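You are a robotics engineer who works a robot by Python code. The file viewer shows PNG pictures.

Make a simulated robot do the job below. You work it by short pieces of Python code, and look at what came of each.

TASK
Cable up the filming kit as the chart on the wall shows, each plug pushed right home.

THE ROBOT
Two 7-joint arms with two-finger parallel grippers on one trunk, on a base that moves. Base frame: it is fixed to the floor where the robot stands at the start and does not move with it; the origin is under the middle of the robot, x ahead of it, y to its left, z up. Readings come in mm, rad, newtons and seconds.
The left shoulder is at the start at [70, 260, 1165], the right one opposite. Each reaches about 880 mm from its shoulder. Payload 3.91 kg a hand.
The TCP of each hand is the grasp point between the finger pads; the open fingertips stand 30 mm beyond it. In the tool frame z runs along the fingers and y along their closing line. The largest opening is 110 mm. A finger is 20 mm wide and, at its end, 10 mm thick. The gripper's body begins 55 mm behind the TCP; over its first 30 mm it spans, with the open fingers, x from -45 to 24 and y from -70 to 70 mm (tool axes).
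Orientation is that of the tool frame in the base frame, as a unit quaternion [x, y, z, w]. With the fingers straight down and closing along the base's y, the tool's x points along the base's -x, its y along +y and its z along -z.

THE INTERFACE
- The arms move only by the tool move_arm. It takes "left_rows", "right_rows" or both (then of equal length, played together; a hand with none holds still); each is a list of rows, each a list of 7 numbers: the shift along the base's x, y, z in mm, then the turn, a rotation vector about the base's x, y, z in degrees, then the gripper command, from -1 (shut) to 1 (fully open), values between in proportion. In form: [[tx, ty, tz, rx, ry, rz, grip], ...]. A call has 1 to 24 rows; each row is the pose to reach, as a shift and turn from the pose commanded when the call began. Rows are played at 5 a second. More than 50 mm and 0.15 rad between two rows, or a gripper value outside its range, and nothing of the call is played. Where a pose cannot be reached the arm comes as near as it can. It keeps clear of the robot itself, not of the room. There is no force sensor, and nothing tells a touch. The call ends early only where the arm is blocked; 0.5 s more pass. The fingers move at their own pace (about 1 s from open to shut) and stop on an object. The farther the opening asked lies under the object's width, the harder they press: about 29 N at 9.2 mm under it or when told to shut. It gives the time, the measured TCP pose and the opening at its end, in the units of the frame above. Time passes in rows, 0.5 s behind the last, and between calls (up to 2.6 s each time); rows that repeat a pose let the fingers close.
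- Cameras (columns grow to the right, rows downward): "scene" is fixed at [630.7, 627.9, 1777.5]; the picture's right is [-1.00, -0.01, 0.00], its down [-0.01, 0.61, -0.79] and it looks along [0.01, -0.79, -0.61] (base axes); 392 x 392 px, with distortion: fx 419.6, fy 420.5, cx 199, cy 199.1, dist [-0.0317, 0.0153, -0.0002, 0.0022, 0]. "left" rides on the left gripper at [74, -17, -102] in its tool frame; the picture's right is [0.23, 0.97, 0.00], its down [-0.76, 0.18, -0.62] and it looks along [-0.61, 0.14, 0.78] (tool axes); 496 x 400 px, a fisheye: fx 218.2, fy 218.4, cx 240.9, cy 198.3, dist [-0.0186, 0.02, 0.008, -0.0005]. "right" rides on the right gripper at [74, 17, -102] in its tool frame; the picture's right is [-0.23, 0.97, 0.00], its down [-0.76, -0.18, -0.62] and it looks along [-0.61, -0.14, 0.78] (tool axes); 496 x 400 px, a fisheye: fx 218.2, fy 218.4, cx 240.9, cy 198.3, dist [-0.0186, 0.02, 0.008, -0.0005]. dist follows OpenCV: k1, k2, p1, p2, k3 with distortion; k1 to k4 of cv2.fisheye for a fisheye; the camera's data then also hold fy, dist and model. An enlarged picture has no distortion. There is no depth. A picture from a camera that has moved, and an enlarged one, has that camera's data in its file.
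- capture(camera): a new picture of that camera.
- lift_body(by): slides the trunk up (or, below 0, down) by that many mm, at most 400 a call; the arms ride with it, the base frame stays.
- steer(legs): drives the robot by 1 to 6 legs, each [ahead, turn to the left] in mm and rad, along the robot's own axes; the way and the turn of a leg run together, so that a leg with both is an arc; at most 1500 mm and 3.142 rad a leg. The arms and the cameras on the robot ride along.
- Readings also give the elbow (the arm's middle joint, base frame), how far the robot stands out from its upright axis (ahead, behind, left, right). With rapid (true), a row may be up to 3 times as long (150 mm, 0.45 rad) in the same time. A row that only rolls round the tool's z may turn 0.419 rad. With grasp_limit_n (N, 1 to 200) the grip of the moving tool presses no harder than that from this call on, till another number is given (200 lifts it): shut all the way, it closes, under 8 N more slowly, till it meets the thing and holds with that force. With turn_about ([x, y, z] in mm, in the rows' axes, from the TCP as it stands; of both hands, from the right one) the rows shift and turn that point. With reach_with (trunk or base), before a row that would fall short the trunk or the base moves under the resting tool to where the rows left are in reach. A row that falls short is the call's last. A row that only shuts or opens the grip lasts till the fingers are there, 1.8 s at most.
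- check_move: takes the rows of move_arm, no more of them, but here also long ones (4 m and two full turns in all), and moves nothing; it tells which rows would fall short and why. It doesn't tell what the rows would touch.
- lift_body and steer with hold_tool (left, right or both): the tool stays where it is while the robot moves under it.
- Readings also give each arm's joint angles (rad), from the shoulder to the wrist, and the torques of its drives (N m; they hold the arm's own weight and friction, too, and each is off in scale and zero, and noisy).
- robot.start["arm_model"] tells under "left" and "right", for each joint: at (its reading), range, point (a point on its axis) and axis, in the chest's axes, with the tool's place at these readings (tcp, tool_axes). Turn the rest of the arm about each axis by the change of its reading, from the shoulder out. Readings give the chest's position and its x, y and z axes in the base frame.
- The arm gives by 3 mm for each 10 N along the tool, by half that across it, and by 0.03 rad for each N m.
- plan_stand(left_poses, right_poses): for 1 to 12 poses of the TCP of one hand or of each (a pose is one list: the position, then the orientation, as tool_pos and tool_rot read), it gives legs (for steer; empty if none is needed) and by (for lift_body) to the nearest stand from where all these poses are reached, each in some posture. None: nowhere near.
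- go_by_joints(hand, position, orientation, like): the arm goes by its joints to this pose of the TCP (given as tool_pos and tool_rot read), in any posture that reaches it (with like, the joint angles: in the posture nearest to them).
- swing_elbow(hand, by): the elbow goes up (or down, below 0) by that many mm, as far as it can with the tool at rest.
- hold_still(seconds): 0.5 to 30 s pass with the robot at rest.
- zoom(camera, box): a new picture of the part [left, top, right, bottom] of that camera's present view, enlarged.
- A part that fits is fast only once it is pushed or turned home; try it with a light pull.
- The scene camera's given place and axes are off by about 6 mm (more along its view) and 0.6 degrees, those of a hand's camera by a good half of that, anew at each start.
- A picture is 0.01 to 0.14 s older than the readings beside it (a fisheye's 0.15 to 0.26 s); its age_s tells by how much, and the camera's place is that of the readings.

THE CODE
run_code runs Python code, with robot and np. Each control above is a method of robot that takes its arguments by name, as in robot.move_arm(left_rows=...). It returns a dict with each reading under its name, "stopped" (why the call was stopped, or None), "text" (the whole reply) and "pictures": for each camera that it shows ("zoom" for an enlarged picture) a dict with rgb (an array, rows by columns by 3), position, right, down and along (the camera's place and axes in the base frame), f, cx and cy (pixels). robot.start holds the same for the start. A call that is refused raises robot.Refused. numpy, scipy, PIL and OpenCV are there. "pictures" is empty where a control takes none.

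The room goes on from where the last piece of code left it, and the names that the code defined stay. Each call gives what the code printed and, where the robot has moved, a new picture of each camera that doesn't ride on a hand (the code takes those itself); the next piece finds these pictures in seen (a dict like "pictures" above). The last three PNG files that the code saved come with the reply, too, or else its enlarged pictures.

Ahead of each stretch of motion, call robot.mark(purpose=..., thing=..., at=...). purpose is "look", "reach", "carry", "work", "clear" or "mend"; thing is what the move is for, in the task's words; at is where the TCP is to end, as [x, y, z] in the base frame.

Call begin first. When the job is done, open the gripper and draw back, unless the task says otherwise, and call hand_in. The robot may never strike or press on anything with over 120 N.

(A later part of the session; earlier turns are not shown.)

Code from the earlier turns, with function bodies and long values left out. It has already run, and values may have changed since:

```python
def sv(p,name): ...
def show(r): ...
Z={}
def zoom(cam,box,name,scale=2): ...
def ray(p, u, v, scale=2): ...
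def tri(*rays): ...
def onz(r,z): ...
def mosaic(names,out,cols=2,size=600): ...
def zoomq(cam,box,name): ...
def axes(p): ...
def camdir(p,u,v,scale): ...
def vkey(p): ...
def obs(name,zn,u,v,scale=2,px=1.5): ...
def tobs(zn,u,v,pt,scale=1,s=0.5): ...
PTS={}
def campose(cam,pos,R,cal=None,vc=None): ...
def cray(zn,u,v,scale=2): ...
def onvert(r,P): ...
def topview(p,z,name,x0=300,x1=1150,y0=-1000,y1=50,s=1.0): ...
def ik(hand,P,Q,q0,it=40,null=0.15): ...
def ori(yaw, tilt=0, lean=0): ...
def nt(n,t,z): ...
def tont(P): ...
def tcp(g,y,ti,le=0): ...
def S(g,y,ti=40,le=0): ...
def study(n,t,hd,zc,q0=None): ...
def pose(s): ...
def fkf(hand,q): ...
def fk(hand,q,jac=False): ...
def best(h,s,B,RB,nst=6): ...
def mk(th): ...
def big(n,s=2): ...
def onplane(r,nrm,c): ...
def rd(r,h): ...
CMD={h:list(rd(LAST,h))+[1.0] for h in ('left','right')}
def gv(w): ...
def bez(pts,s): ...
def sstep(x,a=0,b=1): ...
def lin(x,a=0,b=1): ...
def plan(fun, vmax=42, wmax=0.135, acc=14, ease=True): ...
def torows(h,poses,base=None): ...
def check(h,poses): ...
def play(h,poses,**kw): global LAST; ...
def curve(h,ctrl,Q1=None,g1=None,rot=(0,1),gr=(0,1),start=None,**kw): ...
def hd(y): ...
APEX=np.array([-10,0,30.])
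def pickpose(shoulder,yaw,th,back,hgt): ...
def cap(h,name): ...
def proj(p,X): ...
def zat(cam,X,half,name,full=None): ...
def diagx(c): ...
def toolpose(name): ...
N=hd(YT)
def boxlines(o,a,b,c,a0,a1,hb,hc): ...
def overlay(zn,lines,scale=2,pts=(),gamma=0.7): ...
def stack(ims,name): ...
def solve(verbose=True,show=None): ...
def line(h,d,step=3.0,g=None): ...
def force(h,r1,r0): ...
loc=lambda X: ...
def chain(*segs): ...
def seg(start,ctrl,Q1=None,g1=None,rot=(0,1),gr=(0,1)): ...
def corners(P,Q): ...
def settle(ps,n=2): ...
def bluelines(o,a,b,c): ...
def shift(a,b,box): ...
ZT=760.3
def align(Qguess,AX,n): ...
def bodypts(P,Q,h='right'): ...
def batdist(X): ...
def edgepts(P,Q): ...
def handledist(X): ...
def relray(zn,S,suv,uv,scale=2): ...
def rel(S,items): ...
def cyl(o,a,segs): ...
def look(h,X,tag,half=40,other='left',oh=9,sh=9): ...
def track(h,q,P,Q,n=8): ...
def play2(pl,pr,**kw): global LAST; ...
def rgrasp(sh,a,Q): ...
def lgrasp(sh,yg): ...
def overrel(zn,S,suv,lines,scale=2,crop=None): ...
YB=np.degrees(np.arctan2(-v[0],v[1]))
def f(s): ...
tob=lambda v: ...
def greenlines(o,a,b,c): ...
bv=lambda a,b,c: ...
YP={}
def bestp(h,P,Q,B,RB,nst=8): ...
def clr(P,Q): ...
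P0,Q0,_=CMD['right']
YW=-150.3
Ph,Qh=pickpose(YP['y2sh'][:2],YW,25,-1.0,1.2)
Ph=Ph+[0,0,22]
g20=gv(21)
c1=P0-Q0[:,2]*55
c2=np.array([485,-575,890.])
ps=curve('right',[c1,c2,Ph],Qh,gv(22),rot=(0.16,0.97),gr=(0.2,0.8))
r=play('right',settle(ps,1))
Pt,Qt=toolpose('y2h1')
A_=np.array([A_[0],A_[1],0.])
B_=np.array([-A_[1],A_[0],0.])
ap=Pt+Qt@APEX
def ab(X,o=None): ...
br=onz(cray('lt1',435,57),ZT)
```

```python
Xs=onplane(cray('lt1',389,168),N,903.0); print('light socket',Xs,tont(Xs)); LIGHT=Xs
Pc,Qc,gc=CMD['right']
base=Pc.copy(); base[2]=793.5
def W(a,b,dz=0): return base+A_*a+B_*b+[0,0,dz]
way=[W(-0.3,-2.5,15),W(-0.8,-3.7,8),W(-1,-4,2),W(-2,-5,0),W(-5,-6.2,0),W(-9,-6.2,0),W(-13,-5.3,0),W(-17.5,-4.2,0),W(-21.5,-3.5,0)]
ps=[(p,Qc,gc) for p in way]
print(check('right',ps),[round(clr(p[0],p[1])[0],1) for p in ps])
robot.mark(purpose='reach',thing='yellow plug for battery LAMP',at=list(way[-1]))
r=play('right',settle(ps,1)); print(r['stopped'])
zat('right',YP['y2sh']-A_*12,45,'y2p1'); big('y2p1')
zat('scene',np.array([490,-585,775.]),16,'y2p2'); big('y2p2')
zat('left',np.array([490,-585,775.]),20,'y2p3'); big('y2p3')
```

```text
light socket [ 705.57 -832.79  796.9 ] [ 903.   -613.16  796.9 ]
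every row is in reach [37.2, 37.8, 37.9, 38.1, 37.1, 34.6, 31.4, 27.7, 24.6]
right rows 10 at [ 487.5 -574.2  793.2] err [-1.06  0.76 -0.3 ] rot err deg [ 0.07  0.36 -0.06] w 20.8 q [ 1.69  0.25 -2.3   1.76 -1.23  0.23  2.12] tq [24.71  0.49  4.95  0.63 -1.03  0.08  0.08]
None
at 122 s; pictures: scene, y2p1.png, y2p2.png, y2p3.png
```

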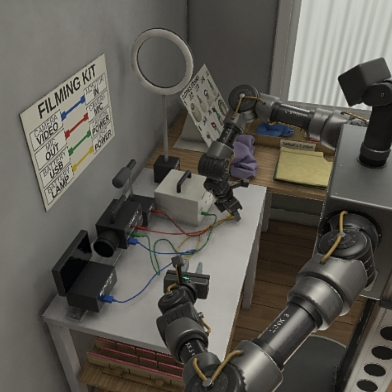

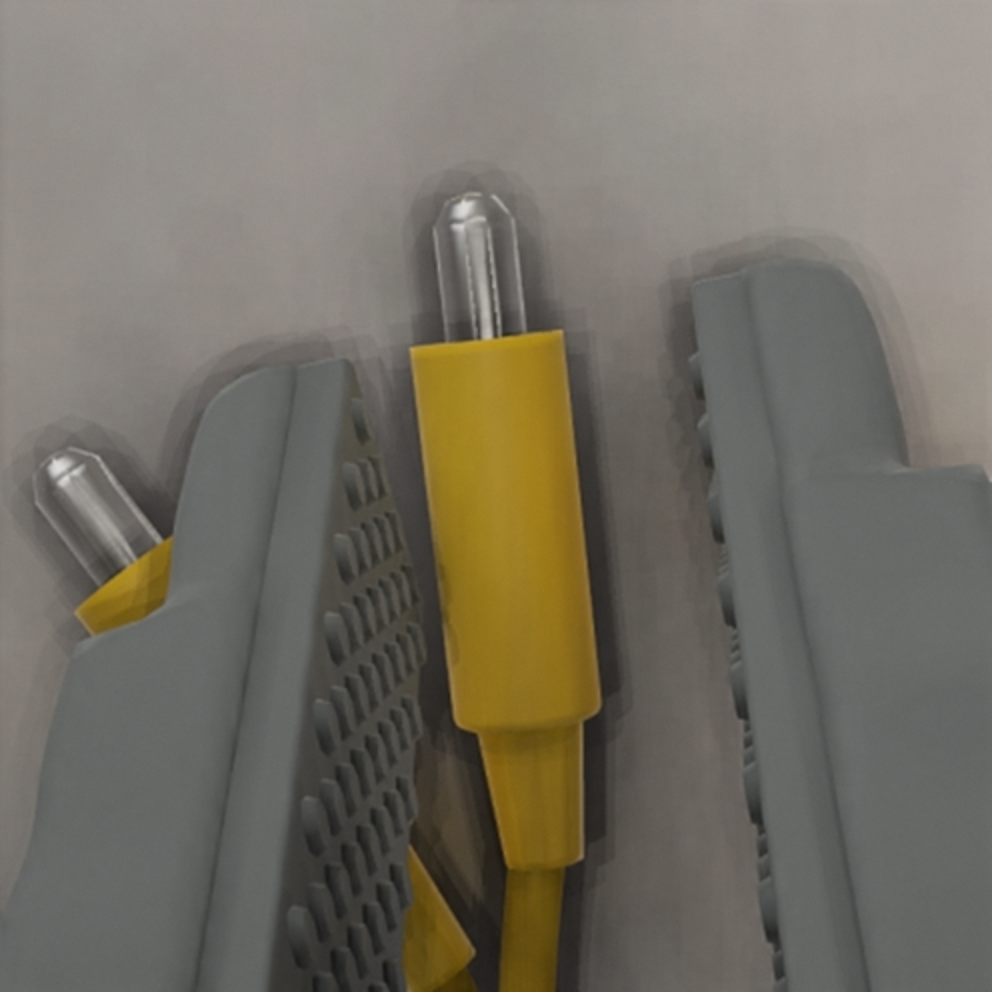

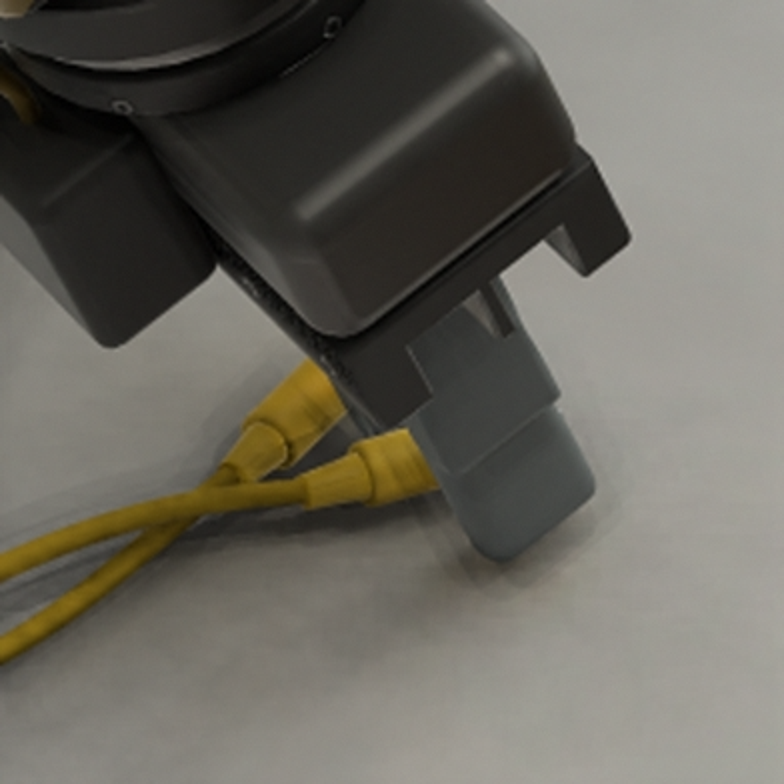

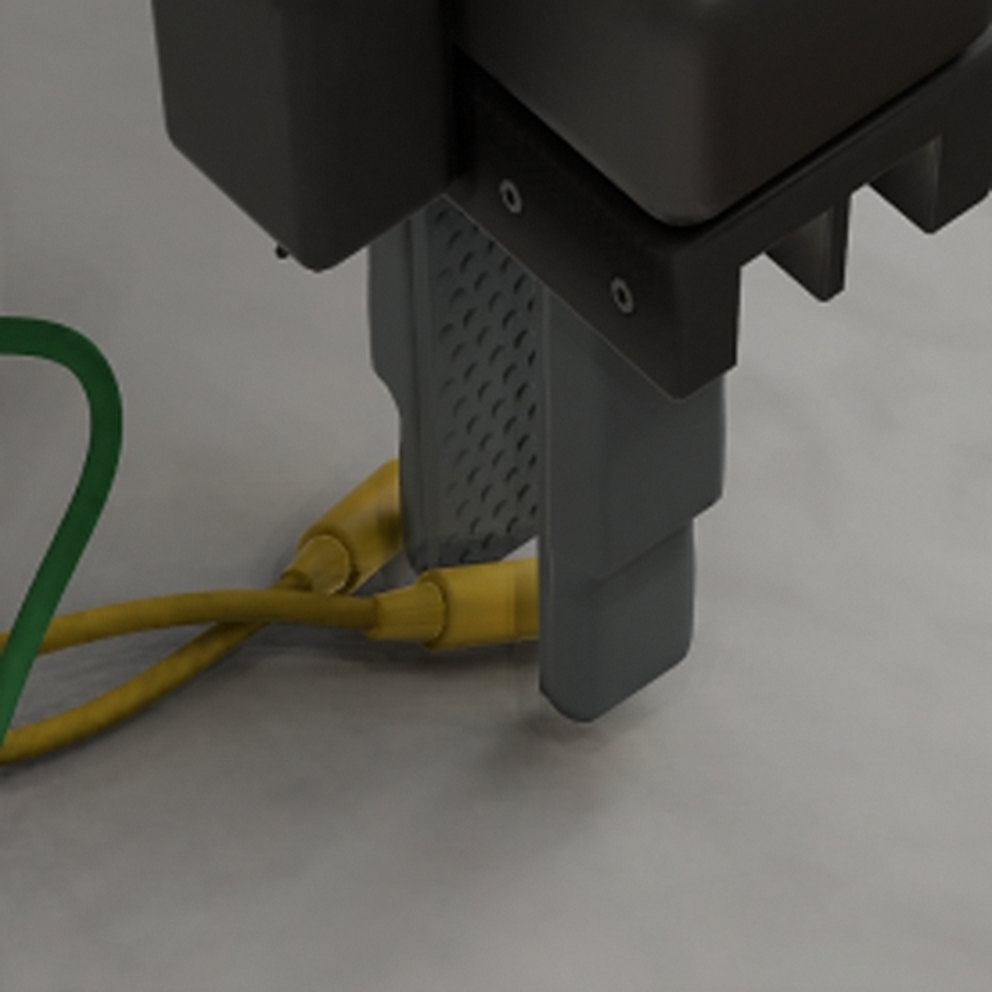

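```python
Pt,Qt=toolpose('y2p1'); ap=Pt+Qt@APEX; print(Pt,ap)
for k,uv in {'y2tip':(472,192),'y2shL':(411,348),'y2shR':(562,330),'y2rL':(455,722),'y2rR':(601,705),'y2boot':(544,862),'y1tip':(55,452),'y1shO':(76,612),'y1rI':(475,955)}.items():
    YP[k+'_']=onz(cray('y2p1',*uv),765.7); print(k,ab(YP[k+'_']),YP[k+'_'])
P,Q=pickpose(PTS['LAMP'][:2],YB,25,21.5,1.2)
for back in (19.5,20.5,21.5,22.5):
  for th in (25,27):
    P,Q=pickpose(PTS['LAMP'][:2],YB,th,back,1.2); print(back,th,clr(P+[0,0,38.5],Q))
```

```text
[ 486.11 -575.54  792.04] [ 482.81 -577.4   760.65]
y2tip [26.7  1.5  5.4] [ 460.37 -591.91  765.7 ]
y2shL [17.9  7.5  5.4] [ 471.03 -592.78  765.7 ]
y2shR [16.9 -2.5  5.4] [ 466.86 -583.64  765.7 ]
y2rL [-7.2 10.   5.4] [ 494.   -582.48  765.7 ]
y2rR [-7.9 -0.1  5.4] [ 489.64 -573.38  765.7 ]
y2boot [-18.    5.9   5.4] [ 501.38 -573.65  765.7 ]
y1tip [16.1 32.8  5.4] [ 485.11 -613.88  765.7 ]
y1shO [ 5.2 34.1  5.4] [ 495.17 -609.65  765.7 ]
y1rI [-23.7  12.1   5.4] [ 509.38 -576.15  765.7 ]
19.5 25 (0.44647349124313207, 101.72695756141141)
19.5 27 (0.7524984129082664, 102.80795845500245)
20.5 25 (1.4464723955801109, 102.64625005751438)
20.5 27 (1.7524973172452452, 103.7295185364974)
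21.5 25 (2.4464712999170963, 103.56693038362104)
21.5 27 (2.7524962215822235, 104.65241602006151)
22.5 25 (3.4464702042539264, 104.48896446311956)
22.5 27 (3.7524951259190606, 105.57661830343427)
at 122 s; pictures: none, as the robot has not moved
```

```python
Pc,Qc,gc=CMD['right']
Pg=Pc-A_*4.7+B_*2.0+[0,0,0.3]
ps=[(Pc-A_*2.5+B_*1.5,Qc,gc),(Pg,Qc,gc),(Pg,Qc,gc),(Pg,Qc,-1.0)]
robot.mark(purpose='reach',thing='yellow plug for battery LAMP',at=list(Pg))
r=play('right',ps); print(r['stopped'])
zat('right',YP['y2sh']-A_*12,45,'y2g1'); big('y2g1')
zat('scene',np.array([490,-585,775.]),16,'y2g2'); big('y2g2')
zat('left',np.array([490,-585,775.]),20,'y2g3'); big('y2g3')
```

```text
right rows 4 at [ 493.5 -574.8  794.2] err [-0.13 -0.44  0.4 ] rot err deg [-0.08 -0.05 -0.13] w 9.1 q [ 1.69  0.24 -2.3   1.74 -1.23  0.24  2.11] tq [24.69  0.16  4.76  0.13 -1.12  0.26  0.01]
None
at 123 s; pictures: scene, y2g1.png, y2g2.png, y2g3.png
```

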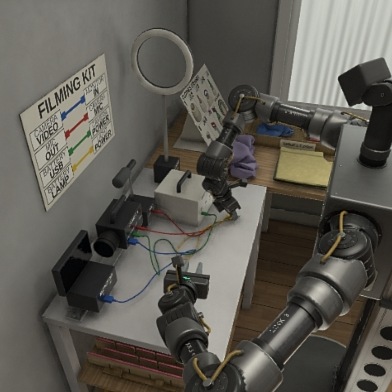

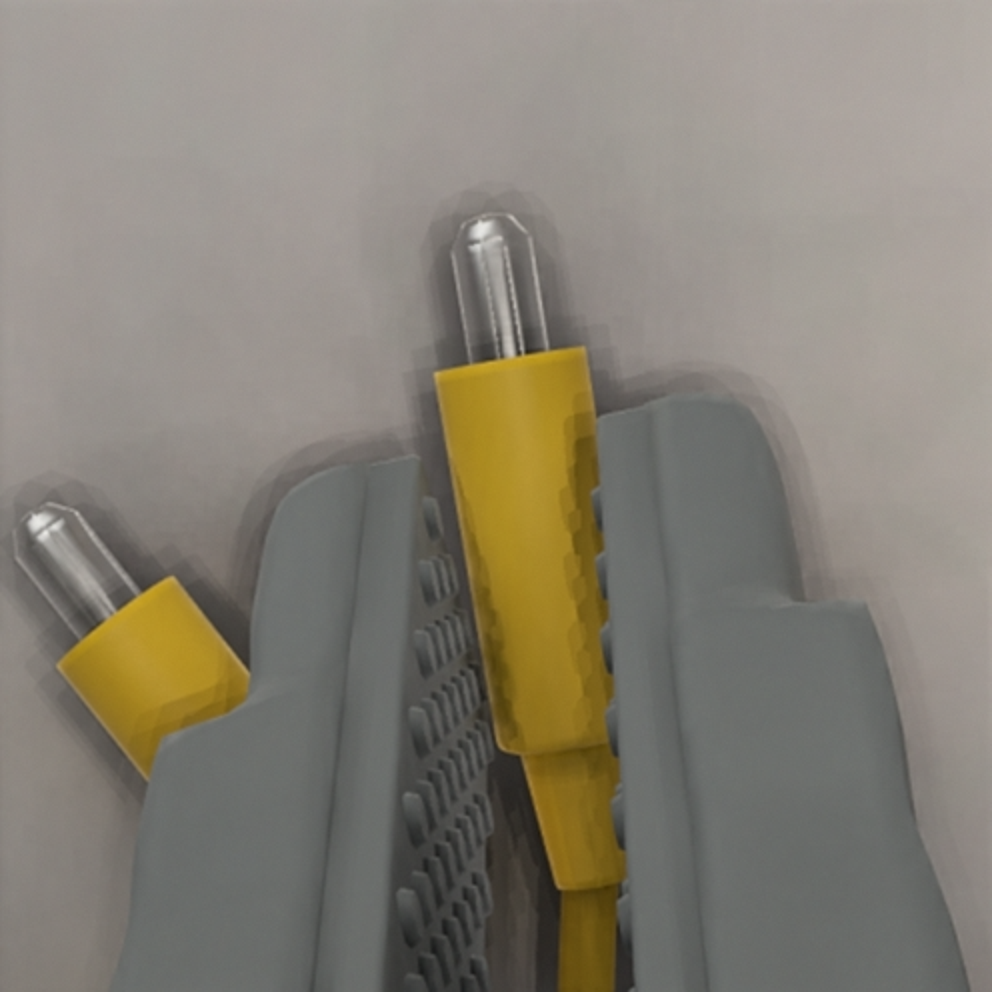

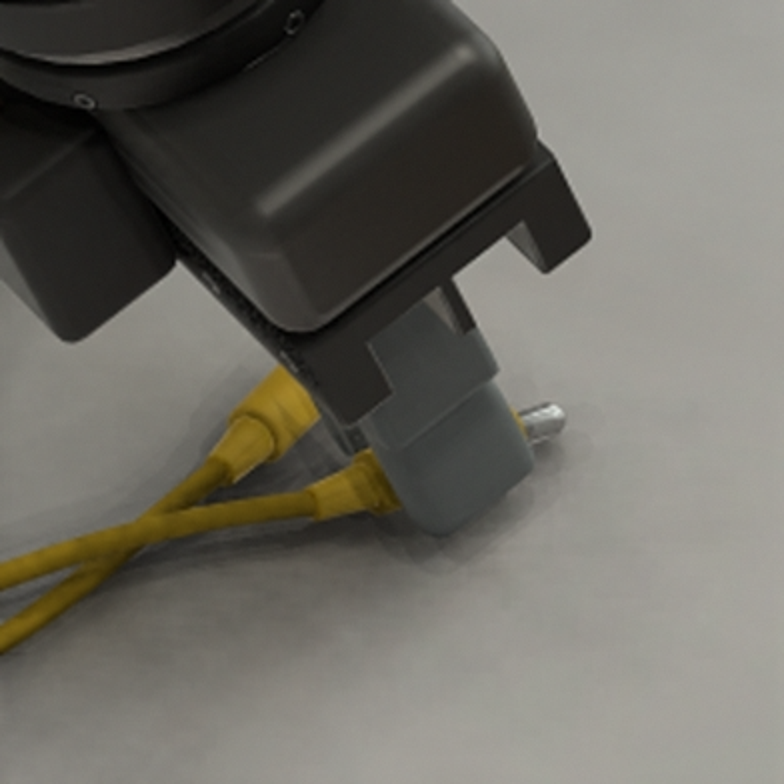

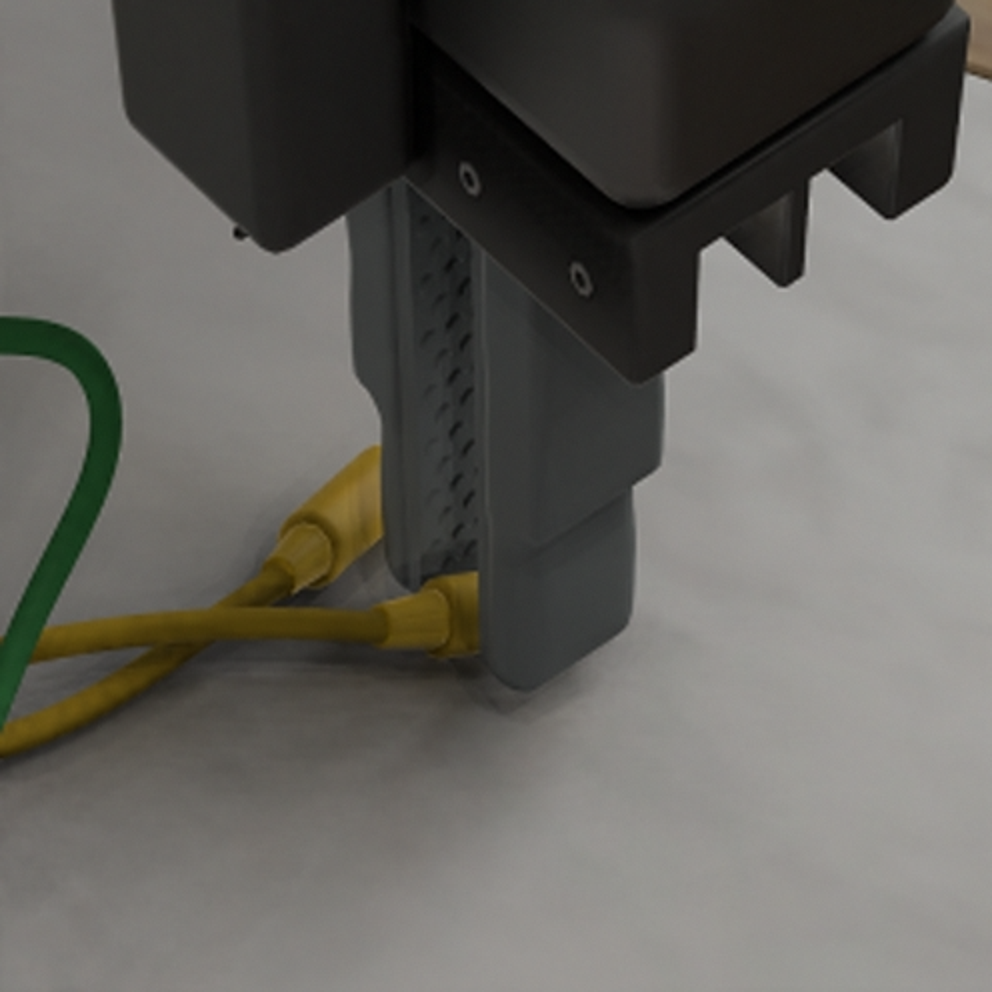

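```python
Pt,Qt=toolpose('y2g1'); print(Pt,CMD['right'][0]); ap=Pt+Qt@APEX
zax=765.4
pts_={k:onz(cray('y2g1',*uv),zax) for k,uv in {'tip':(488,212),'shL':(435,374),'shR':(585,347),'mL':(452,252),'mR':(535,240),'rL':(498,745),'bootL':(557,888)}.items()}
for k,v in pts_.items(): print(k,ab(v),Qt.T@(v-Pt))
sh=(pts_['shL']+pts_['shR'])/2; dia=np.linalg.norm(pts_['shL']-pts_['shR'])
ax=pts_['shL']-pts_['rL']; ax/=np.linalg.norm(ax)
print('dia',dia,'heading',np.degrees(np.arctan2(ax[1],ax[0])),'hand',np.degrees(np.arctan2(Qt[1,0],Qt[0,0])))
ax2=pts_['tip']-sh; print(np.linalg.norm(ax2),np.degrees(np.arctan2(ax2[1],ax2[0])))
AX=Qt.T@ax; TIP=Qt.T@(sh+ax*np.linalg.norm(ax2)-Pt); SH=Qt.T@(sh-Pt); print(AX,TIP,SH)
GRIP2=(CMD['right'][0].copy(),CMD['right'][1].copy())
# y1 now
y1t=onz(cray('y2g1',42,505),zax); y1s=(onz(cray('y2g1',57,666),zax)+onz(cray('y2g1',174,577),zax))/2; print(y1t,y1s)
```

```text
[ 492.86 -573.9   794.2 ] [ 493.63 -574.36  793.8 ]
tip [32.5 -1.3  5.1] [20.5   1.31 41.47]
shL [23.1  4.3  5.1] [12.03 -4.33 37.49]
shR [22.7 -5.9  5.1] [11.68  5.86 37.32]
mL [30.5  1.5  5.1] [18.73 -1.55 40.64]
mR [30.1 -4.   5.1] [18.34  3.99 40.46]
rL [-2.2  5.3  5.1] [-10.9   -5.35  26.7 ]
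bootL [-12.9   3.4   5.1] [-20.61  -3.35  22.13]
dia 10.201322985509108 heading -152.62376668345254 hand -150.32277744886196
9.569212121876298 -153.5895351245658
[0.9  0.04 0.43] [20.51  1.15 41.47] [11.85  0.77 37.4 ]
[ 488.38 -614.43  765.4 ] [ 494.52 -607.4   765.4 ]
at 123 s; pictures: none, as the robot has not moved
```

```python
YL=-15.8
NL=np.array([np.cos(np.radians(YL)),np.sin(np.radians(YL)),0]); TL=np.array([-NL[1],NL[0],0])
QL=align(ori(YL,25,0),AX,NL); print(QL@AX,np.degrees(np.arctan2(QL[1,0],QL[0,0])),np.degrees(np.arcsin(QL[2,0])))
def tipP(X,Q): return X-Q@TIP
Pe=tipP(LIGHT-NL*45,QL); print(Pe)
P0,Q0,_=CMD['right']
ctrl=[P0+[-4,0,62],np.array([455,-730,840.]),np.array([535,-795,828.]),Pe]
ps=curve('right',ctrl,QL,-1.0,rot=(0.07,0.93))
print(len(ps))
for p in ps: print(np.round(p[0]),round(float(np.degrees(np.arctan2(p[1][1,0],p[1][0,0])))),[round(x,1) for x in clr(p[0],p[1])],np.round(p[0]+p[1]@APEX))
print(check('right',ps))
Ph_=tipP(LIGHT+NL*9.5,QL); print(clr(Ph_,QL))
# arm vs ring light: points along the tool axis at home
for L in (150,200,250,300,350): print(L,tont(Ph_-QL[:,2]*L))
```

```text
[ 0.96 -0.27  0.  ] -13.50113286537158 25.192135025258185
[ 627.33 -810.97  825.7 ]
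21
[ 492. -579.  809.] -150 [20.3, 100.0] [ 489. -580.  778.]
[ 490. -584.  816.] -144 [22.1, 100.9] [ 488. -586.  784.]
[ 489. -594.  822.] -137 [24.7, 102.3] [ 486. -596.  791.]
[ 487. -605.  828.] -129 [26.6, 104.0] [ 485. -608.  796.]
[ 486. -619.  832.] -121 [27.9, 105.7] [ 484. -622.  800.]
[ 486. -634.  834.] -114 [28.2, 107.4] [ 485. -637.  803.]
[ 487. -650.  836.] -106 [26.5, 105.4] [ 486. -653.  805.]
[ 488. -666.  837.] -99 [23.1, 102.0] [ 488. -670.  806.]
[ 491. -683.  838.] -91 [19.1, 98.6] [ 491. -686.  806.]
[ 496. -699.  837.] -84 [14.9, 95.4] [ 496. -703.  806.]
[ 501. -715.  837.] -76 [12.0, 92.5] [ 502. -719.  805.]
[ 509. -730.  836.] -68 [11.7, 89.9] [ 510. -734.  804.]
[ 517. -745.  834.] -61 [14.1, 87.4] [ 519. -748.  803.]
[ 528. -758.  833.] -53 [18.1, 85.0] [ 530. -761.  802.]
[ 539. -770.  832.] -46 [23.3, 82.5] [ 542. -773.  800.]
[ 552. -781.  830.] -38 [30.3, 80.0] [ 555. -783.  799.]
[ 566. -790.  829.] -30 [38.0, 77.5] [ 570. -792.  798.]
[ 582. -798.  828.] -23 [45.6, 75.1] [ 585. -799.  796.]
[ 597. -803.  827.] -16 [47.6, 73.2] [ 600. -804.  795.]
[ 615. -808.  826.] -14 [46.1, 70.0] [ 618. -809.  795.]
[ 627. -811.  826.] -14 [43.8, 68.8] [ 631. -812.  794.]
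every row is in reach
(38.51949982947773, 70.9683813323912)
150 [ 812.46 -615.62  961.43]
200 [ 791.2  -616.37 1006.68]
250 [ 769.93 -617.13 1051.92]
300 [ 748.66 -617.89 1097.17]
350 [ 727.39 -618.64 1142.41]
at 123 s; pictures: scene
```

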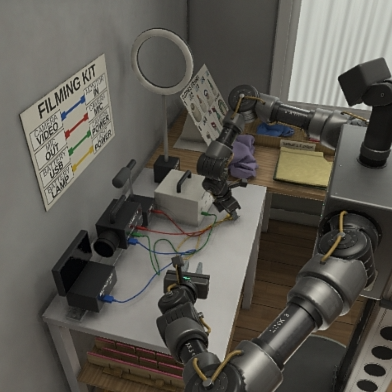

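```python
ctrl=[P0+[-4,0,62],np.array([440,-740,842.]),np.array([520,-805,828.]),Pe]
ps=curve('right',ctrl,QL,-1.0,rot=(0.07,0.93))
print(len(ps),min(clr(p[0],p[1])[0] for p in ps),check('right',ps))
robot.mark(purpose='carry',thing='yellow plug to light POWER',at=list(Pe))
r=play('right',settle(ps,2)); print(r['stopped'])
cap('right','L0'); big('L0')
zat('scene',np.array([580,-580,775.]),50,'L0s'); big('L0s')
zat('left',np.array([560,-560,765.]),70,'L0l'); big('L0l')
```

```text
21 20.57216026987881 every row is in reach
right rows 23 at [ 627.5 -811.   824.8] err [ 0.17 -0.03 -0.9 ] rot err deg [-0.25  0.09 -0.09] w 9.1 q [ 1.65  0.83 -2.12  1.42 -0.71 -0.09 -1.08] tq [24.85  0.11  7.34 -0.49  1.19 -0.44  0.07]
None
at 128 s; pictures: scene, L0.png, L0s.png, L0l.png
```

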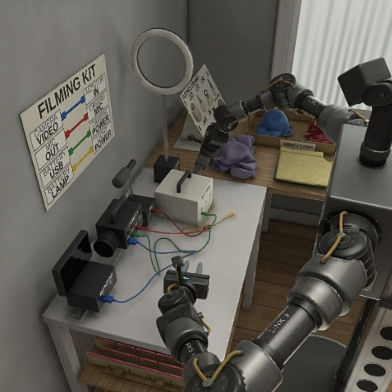

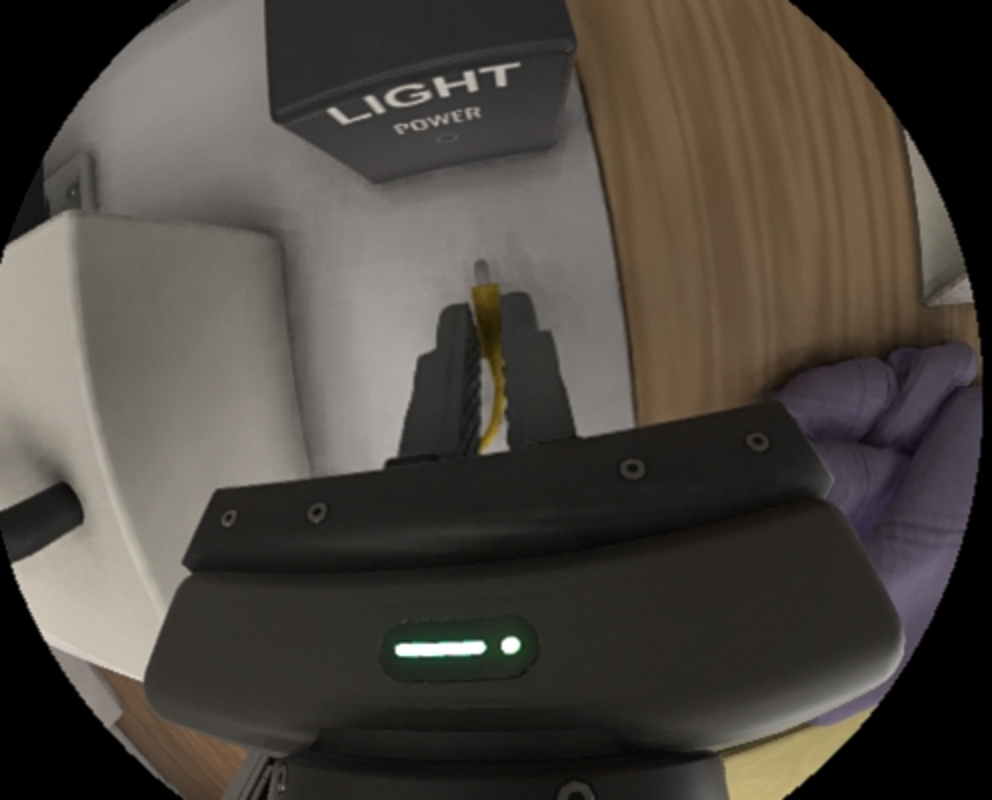

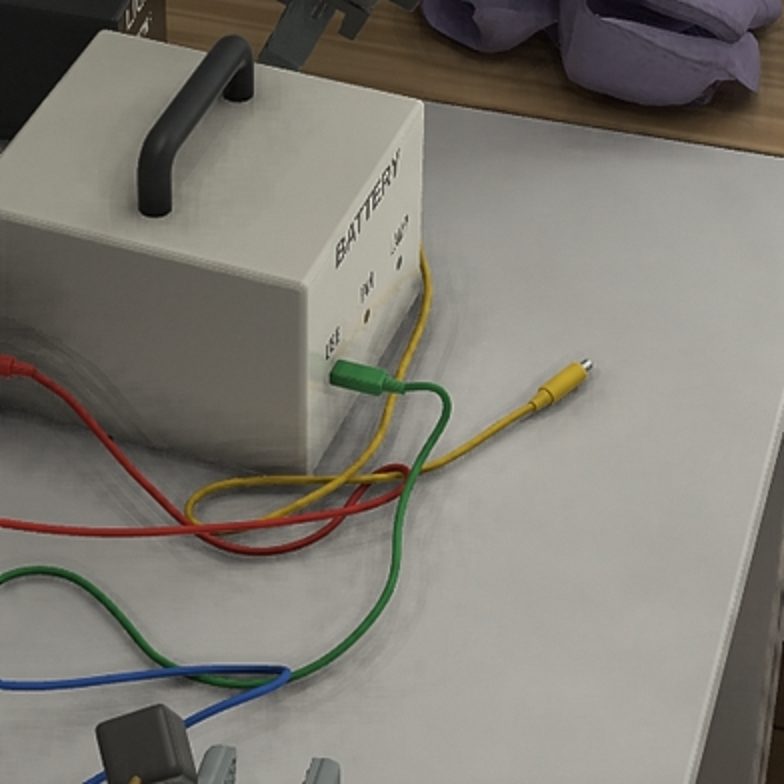

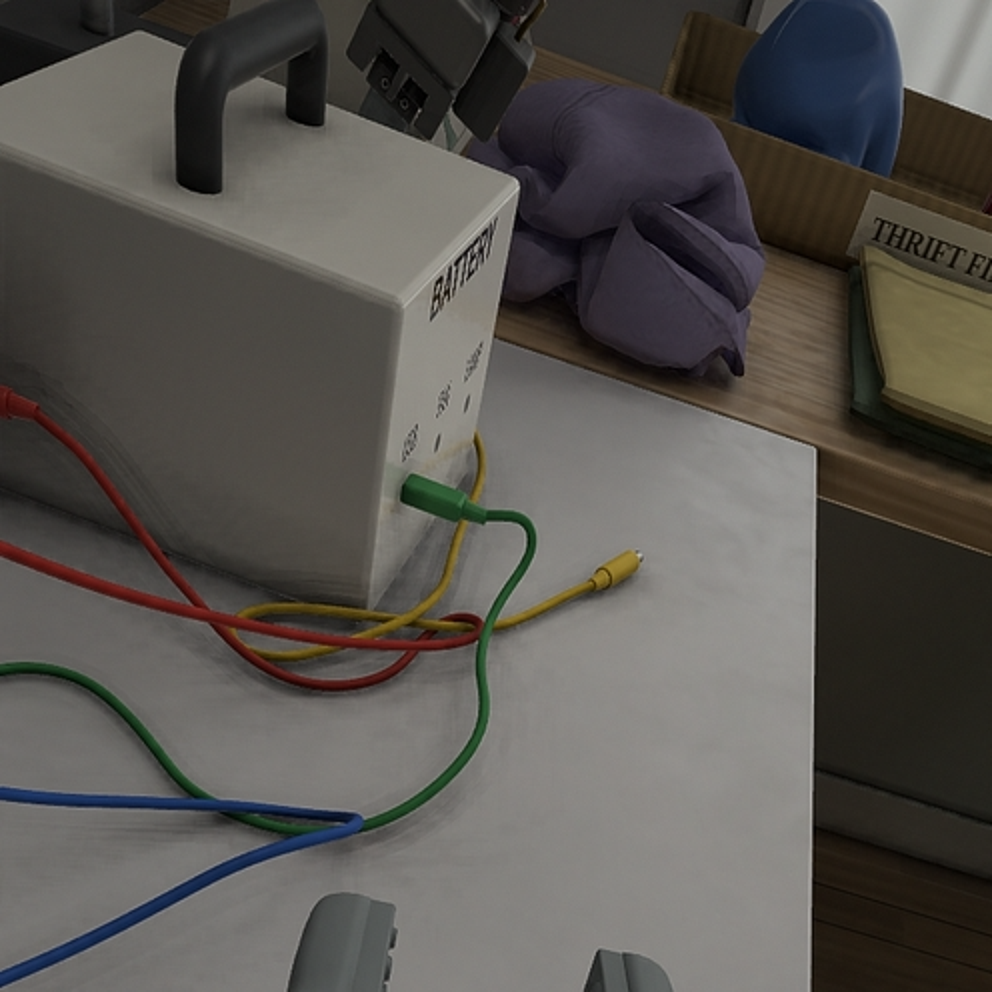

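```python
zoomq('right',[128,10,298,147],'L1'); big('L1')
zoomq('right',[185,55,285,175],'L2'); big('L2')
zat('scene',np.array([730,-835,850.]),22,'L1s'); big('L1s')
```

```text
at 128 s; pictures: L1.png, L2.png, L1s.png
```

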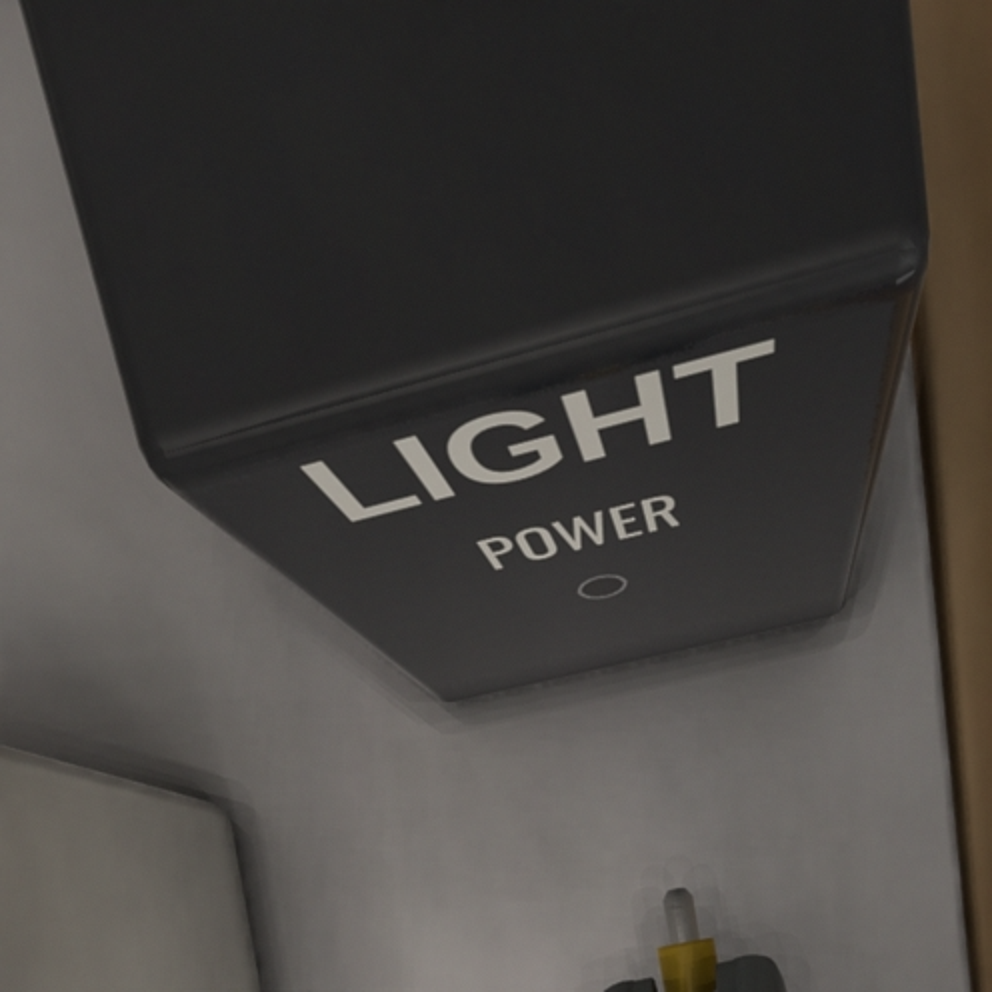

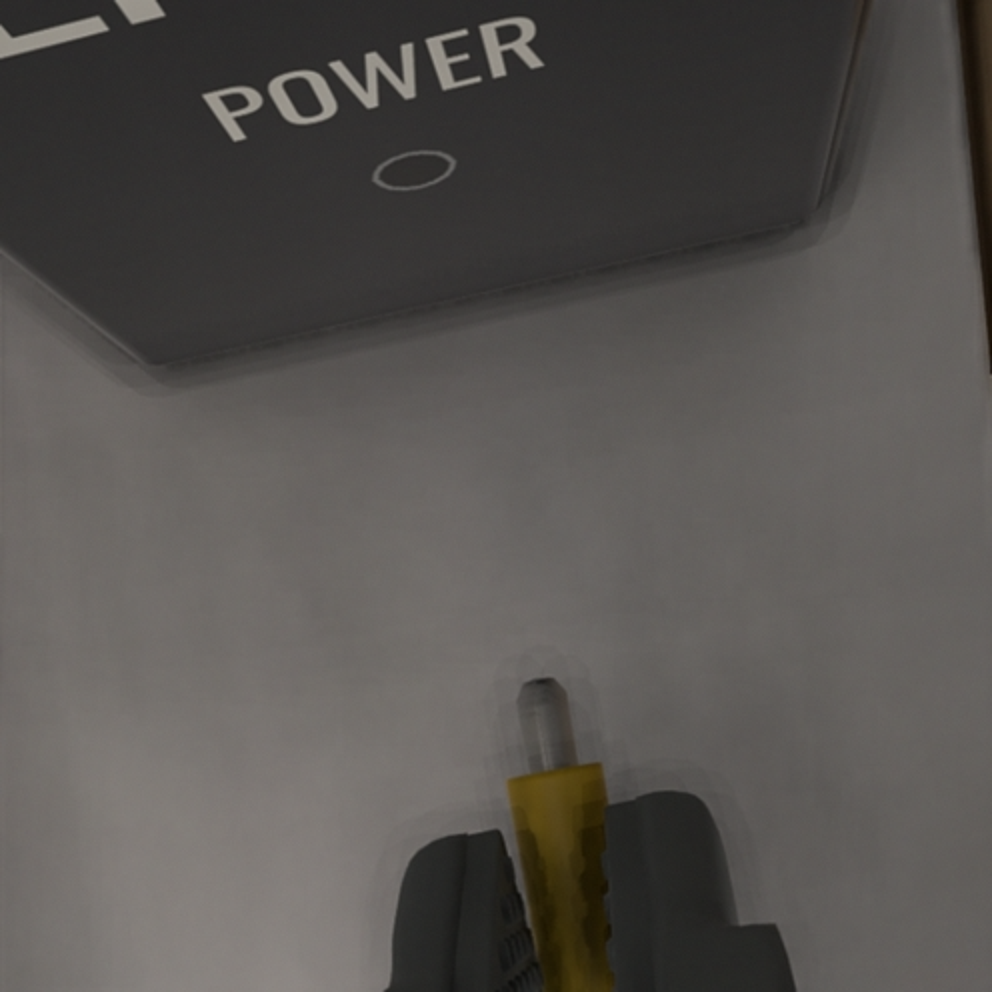

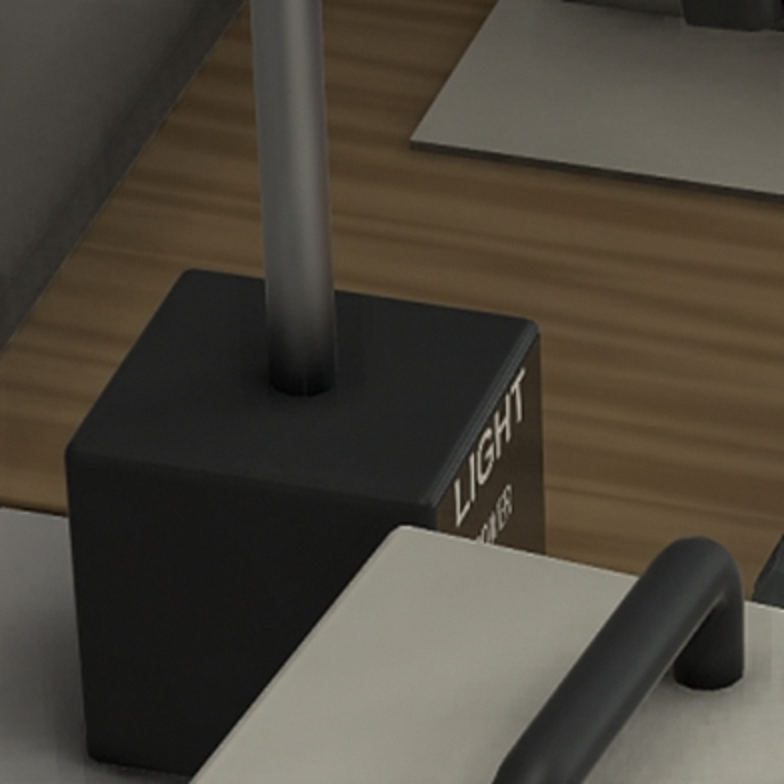

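```python
F={'LS':{'lt1':(389,168),'L1':(602,586.5),'L2':(414.5,170)},
 'L_tl':{'lt1':(250,334),'L1':(301,465),'L1s':(455,487)},
 'L_bl':{'lt1':(313,294),'L1':(352,521),'L1s':(457,527)},
 'T_tr':{'lt1':(95,244),'L1':(774,339),'L1s':(525,368)},
 'P_tl':{'lt1':(346,240),'L1':(476,541)},
 'R_br':{'lt1':(291,179),'L1':(679,525)}}
for k,d in F.items():
    X,e=tri(*[cray(z,*uv) for z,uv in d.items() if z in('lt1','L1')]); print(k,X,tont(X),e, tont(tri(*[cray(z,*uv) for z,uv in d.items()])[0]))
bl=onz(cray('L2',153,365),ZT+1.5); brr=onz(cray('L2',815,215),ZT+1.5); print(tont(bl),tont(brr),np.degrees(np.arctan2(*(bl-brr)[[1,0]]))-90)
print('cam',tont(cray('L2',400,400)[0]),tont(cray('lt1',400,400)[0]))
Pt,Qt=toolpose('L2'); tipw=Pt+Qt@TIP; print('tip',tont(tipw),proj(Z['L2'],tipw))
print('tip by ray',tont(onz(cray('L2',541,678),tipw[2])))
for k,d in F.items():
    for z,uv in d.items(): obs(k,z,uv[0],uv[1],2,1.5)
solve(show=list(F))
for k in F: print(k,tont(PTS[k]))
```

```text
LS [ 707.74 -832.12  797.2 ] [ 904.9  -611.93  797.2 ] [2.09 2.09] [ 905.29 -611.42  797.39]
L_tl [ 715.17 -807.17  842.94] [ 905.38 -585.9   842.94] [1.96 1.96] [ 904.97 -585.81  842.87]
L_bl [ 715.18 -806.95  830.78] [ 905.33 -585.69  830.78] [1.76 1.76] [ 904.8  -585.79  831.23]
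T_tr [ 701.46 -858.51  841.65] [ 905.93 -639.04  841.65] [2.02 2.02] [ 905.12 -638.89  842.17]
P_tl [ 713.51 -818.36  816.67] [ 906.78 -597.13  816.67] [1.35 1.35] [ 906.78 -597.13  816.67]
R_br [ 702.8  -845.51  812.42] [ 903.74 -626.16  812.42] [2.57 2.57] [ 903.74 -626.16  812.42]
[ 906.46 -570.75  761.8 ] [ 906.29 -651.16  761.8 ] -15.666412295574062
cam [ 845.35 -626.95  950.23] [ 587.28 -446.29  939.33]
tip [ 859.41 -613.97  796.29] [269.02 336.71]
tip by ray [ 858.97 -614.15  796.29]
cost 46.5 n 161
scene [ 8.33 -1.06 -1.54  1.23 12.98  5.72] +- [2.27 1.96 1.49 1.37 1.57 1.22]
left [ 2.48 -0.94 -0.09 -1.76  2.05 -2.59] +- [0.28 0.32 0.51 1.37 1.2  1.32]
right [-1.79  2.73 -0.49  1.07 -4.   -2.02] +- [0.39 0.45 0.55 2.11 1.61 1.63]
LS [ 707.34 -831.41  798.14] +- [0.85 0.8  1.59] res mm [0.54 0.08 0.02]
L_tl [ 715.05 -806.54  843.04] +- [0.65 0.78 0.8 ] res mm [0.37 0.11 0.24]
L_bl [ 714.6  -806.61  831.66] +- [0.64 0.78 0.82] res mm [0.54 0.1  0.24]
T_tr [ 700.78 -857.52  842.86] +- [0.69 0.94 0.99] res mm [0.5  0.04 0.07]
P_tl [ 712.75 -818.09  817.08] +- [0.93 0.8  1.46] res mm [0.85 0.05]
R_br [ 702.69 -844.42  813.58] +- [0.91 0.87 1.61] res mm [1.51 0.08]
LS [ 904.34 -611.36  798.14]
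L_tl [ 905.1  -585.33  843.04]
L_bl [ 904.68 -585.52  831.66]
T_tr [ 905.01 -638.27  842.86]
P_tl [ 905.97 -597.07  817.08]
R_br [ 903.34 -625.13  813.58]
at 128 s; pictures: none, as the robot has not moved
```

```python
from PIL import Image
import cv2
zoomq('right',[188,58,278,104],'L3')
def enh(zn,box,s,lo,hi):
    im=Z[zn]['rgb'][box[1]:box[3],box[0]:box[2]].astype(float)
    im=np.clip((im-lo)/(hi-lo),0,1)*255
    return cv2.resize(im.astype(np.uint8),None,fx=s,fy=s,interpolation=cv2.INTER_CUBIC)
print(Z['L3']['rgb'].shape,Z['lt1']['rgb'].shape)
Image.fromarray(enh('L3',(0,0,496,496),2,35,95)).save('a.png')
Image.fromarray(enh('lt1',(150,10,316,130),6,10,110)).save('b.png')
g=Z['L2']['rgb'].astype(float).mean(2)
for u in (120,180,250,320,370):
    v0=int(182.5+(u-76.5)*(107.5-182.5)/(407.5-76.5)); print(u,v0,g[v0-7:v0+9,u-1:u+2].mean(1).round(0))
```

```text
(496, 496, 3) (496, 496, 3)
120 172 [54. 54. 54. 54. 54. 53. 52. 52. 55. 54. 52. 55. 58. 62. 63. 66.]
180 159 [54. 55. 54. 54. 53. 52. 50. 53. 55. 51. 51. 55. 59. 64. 64. 65.]
250 143 [52. 51. 51. 51. 50. 49. 48. 48. 54. 51. 52. 52. 55. 58. 58. 58.]
320 127 [50. 50. 50. 50. 49. 48. 47. 47. 51. 49. 48. 47. 50. 54. 54. 57.]
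370 115 [49. 50. 50. 50. 49. 49. 48. 46. 47. 49. 45. 44. 45. 47. 50. 52.]
at 128 s; pictures: a.png, b.png
```

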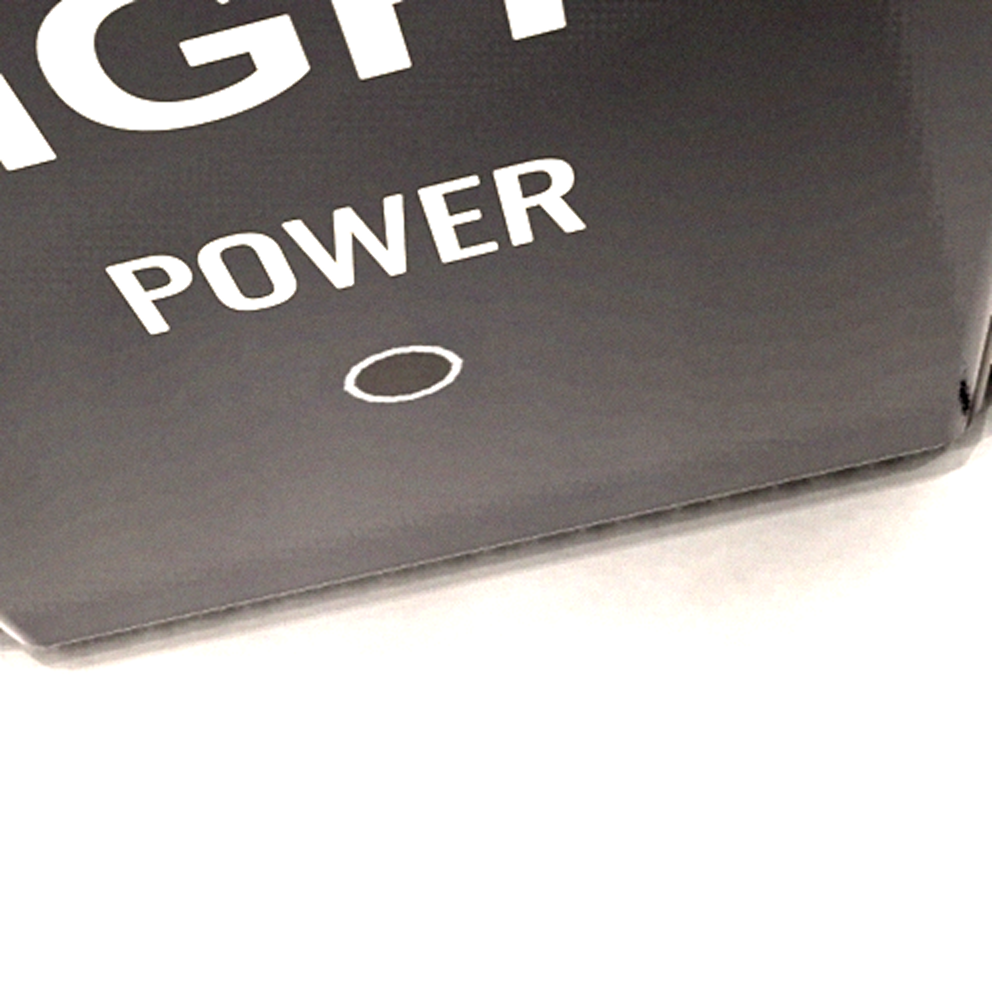

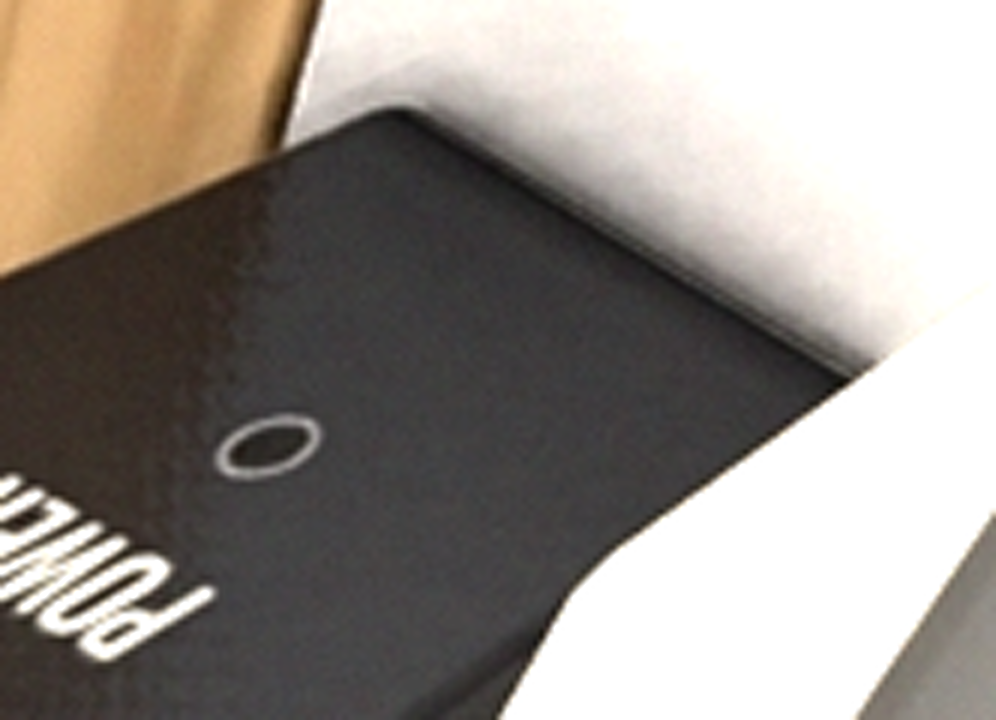

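```python
for zn,edge,s in (('L3',[(60,644),(400,567),(700,499),(940,446)],(403.5,374)),('lt1',[(440,57.7),(500,95.7),(581.7,146)],(389.3,169))):
    for rr in (2,3,4,5):
        ns=[]
        for uv in edge:
            o,d=cray(zn,*uv); phi=np.arctan2(d@N,-d[2]); X=onz((o,d),ZT+rr-rr*np.tan(phi/2)); ns.append(X@N)
        S=onplane(cray(zn,*s),N,np.mean(ns)); print(zn,rr,np.round(ns,2),tont(S),round(S[2]-ZT,2))
# ring size
for n0 in (905,):
    a,b,c,d=[tont(onplane(cray('L3',*uv),N,n0)) for uv in ((344,386),(462,361),(410,345),(396,403))]; print(a,b,c,d)
# top edge rounding in L1
for uv in ((540,325),(548,345),(556,372)): print(uv,tont(onz(cray('L1',*uv),846)),tont(onplane(cray('L1',*uv),N,905)))
```

```text
L3 2 [904.51 904.48 904.47 904.35] [ 904.45 -611.34  797.68] 37.38
L3 3 [904.24 904.21 904.2  904.08] [ 904.18 -611.41  798.37] 38.07
L3 4 [903.97 903.94 903.92 903.81] [ 903.91 -611.49  799.05] 38.75
L3 5 [903.7  903.67 903.65 903.54] [ 903.64 -611.57  799.73] 39.43
lt1 2 [902.52 903.8  904.76] [ 903.7  -611.16  798.32] 38.02
lt1 3 [901.79 903.06 904.03] [ 902.96 -610.77  798.65] 38.35
lt1 4 [901.05 902.33 903.29] [ 902.22 -610.39  798.98] 38.68
lt1 5 [900.31 901.59 902.55] [ 901.49 -610.    799.31] 39.01
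[ 905.   -607.07  796.65] [ 905.   -615.25  796.15] [ 905.   -612.37  800.26] [ 905.   -609.86  792.15]
(540, 325) [ 909.83 -614.85  846.  ] [ 905.   -615.82  853.62]
(548, 345) [ 907.97 -615.31  846.  ] [ 905.   -615.91  850.83]
(556, 372) [ 905.52 -615.65  846.  ] [ 905.   -615.75  846.87]
at 128 s; pictures: none, as the robot has not moved
```

```python
Pt,Qt=toolpose('L2')
S=onplane(cray('L3',403.5,374),N,904.05); S[2]=ZT+38.5
tipw=onz(cray('L2',541,678),(Pt+Qt@TIP)[2]); print(tont(S),tont(tipw),Pt,CMD['right'][0])
YL=-15.6; NL=np.array([np.cos(np.radians(YL)),np.sin(np.radians(YL)),0]); TL=np.array([-NL[1],NL[0],0])
d=S-NL*6-tipw; d[2]=1.9; print(d)
P0,Q0,_=CMD['right']; PL0=P0.copy()
ps=curve('right',[P0+d*[.4,.4,1]+TL*(d@TL)*0.6,P0+d],Q0,-1.0,vmax=14)
print(len(ps),check('right',ps))
robot.mark(purpose='carry',thing='yellow plug to light POWER',at=list(P0+d))
r=play('right',settle(ps,2)); print(r['stopped']); rfree=r
zat('right',S,36,'L4'); big('L4')
zoomq('right',[128,50,318,200],'L5'); big('L5')
zat('scene',np.array([700,-830,860.]),22,'L4s'); big('L4s')
```

```text
[ 904.05 -611.45  798.8 ] [ 857.61 -615.1   795.75] [ 627.12 -812.64  824.61] [ 627.33 -810.97  825.7 ]
[39.94 -7.32  1.9 ]
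5 every row is in reach
right rows 7 at [ 666.5 -817.7  826.8] err [-0.77  0.59 -0.8 ] rot err deg [-0.17 -0.26 -0.06] w 9.1 q [ 1.62  0.73 -2.1   1.24 -0.71 -0.01 -1.11] tq [27.06  0.68  6.83 -0.65  1.24 -0.44  0.06]
None
at 129 s; pictures: scene, L4.png, L5.png, L4s.png
```

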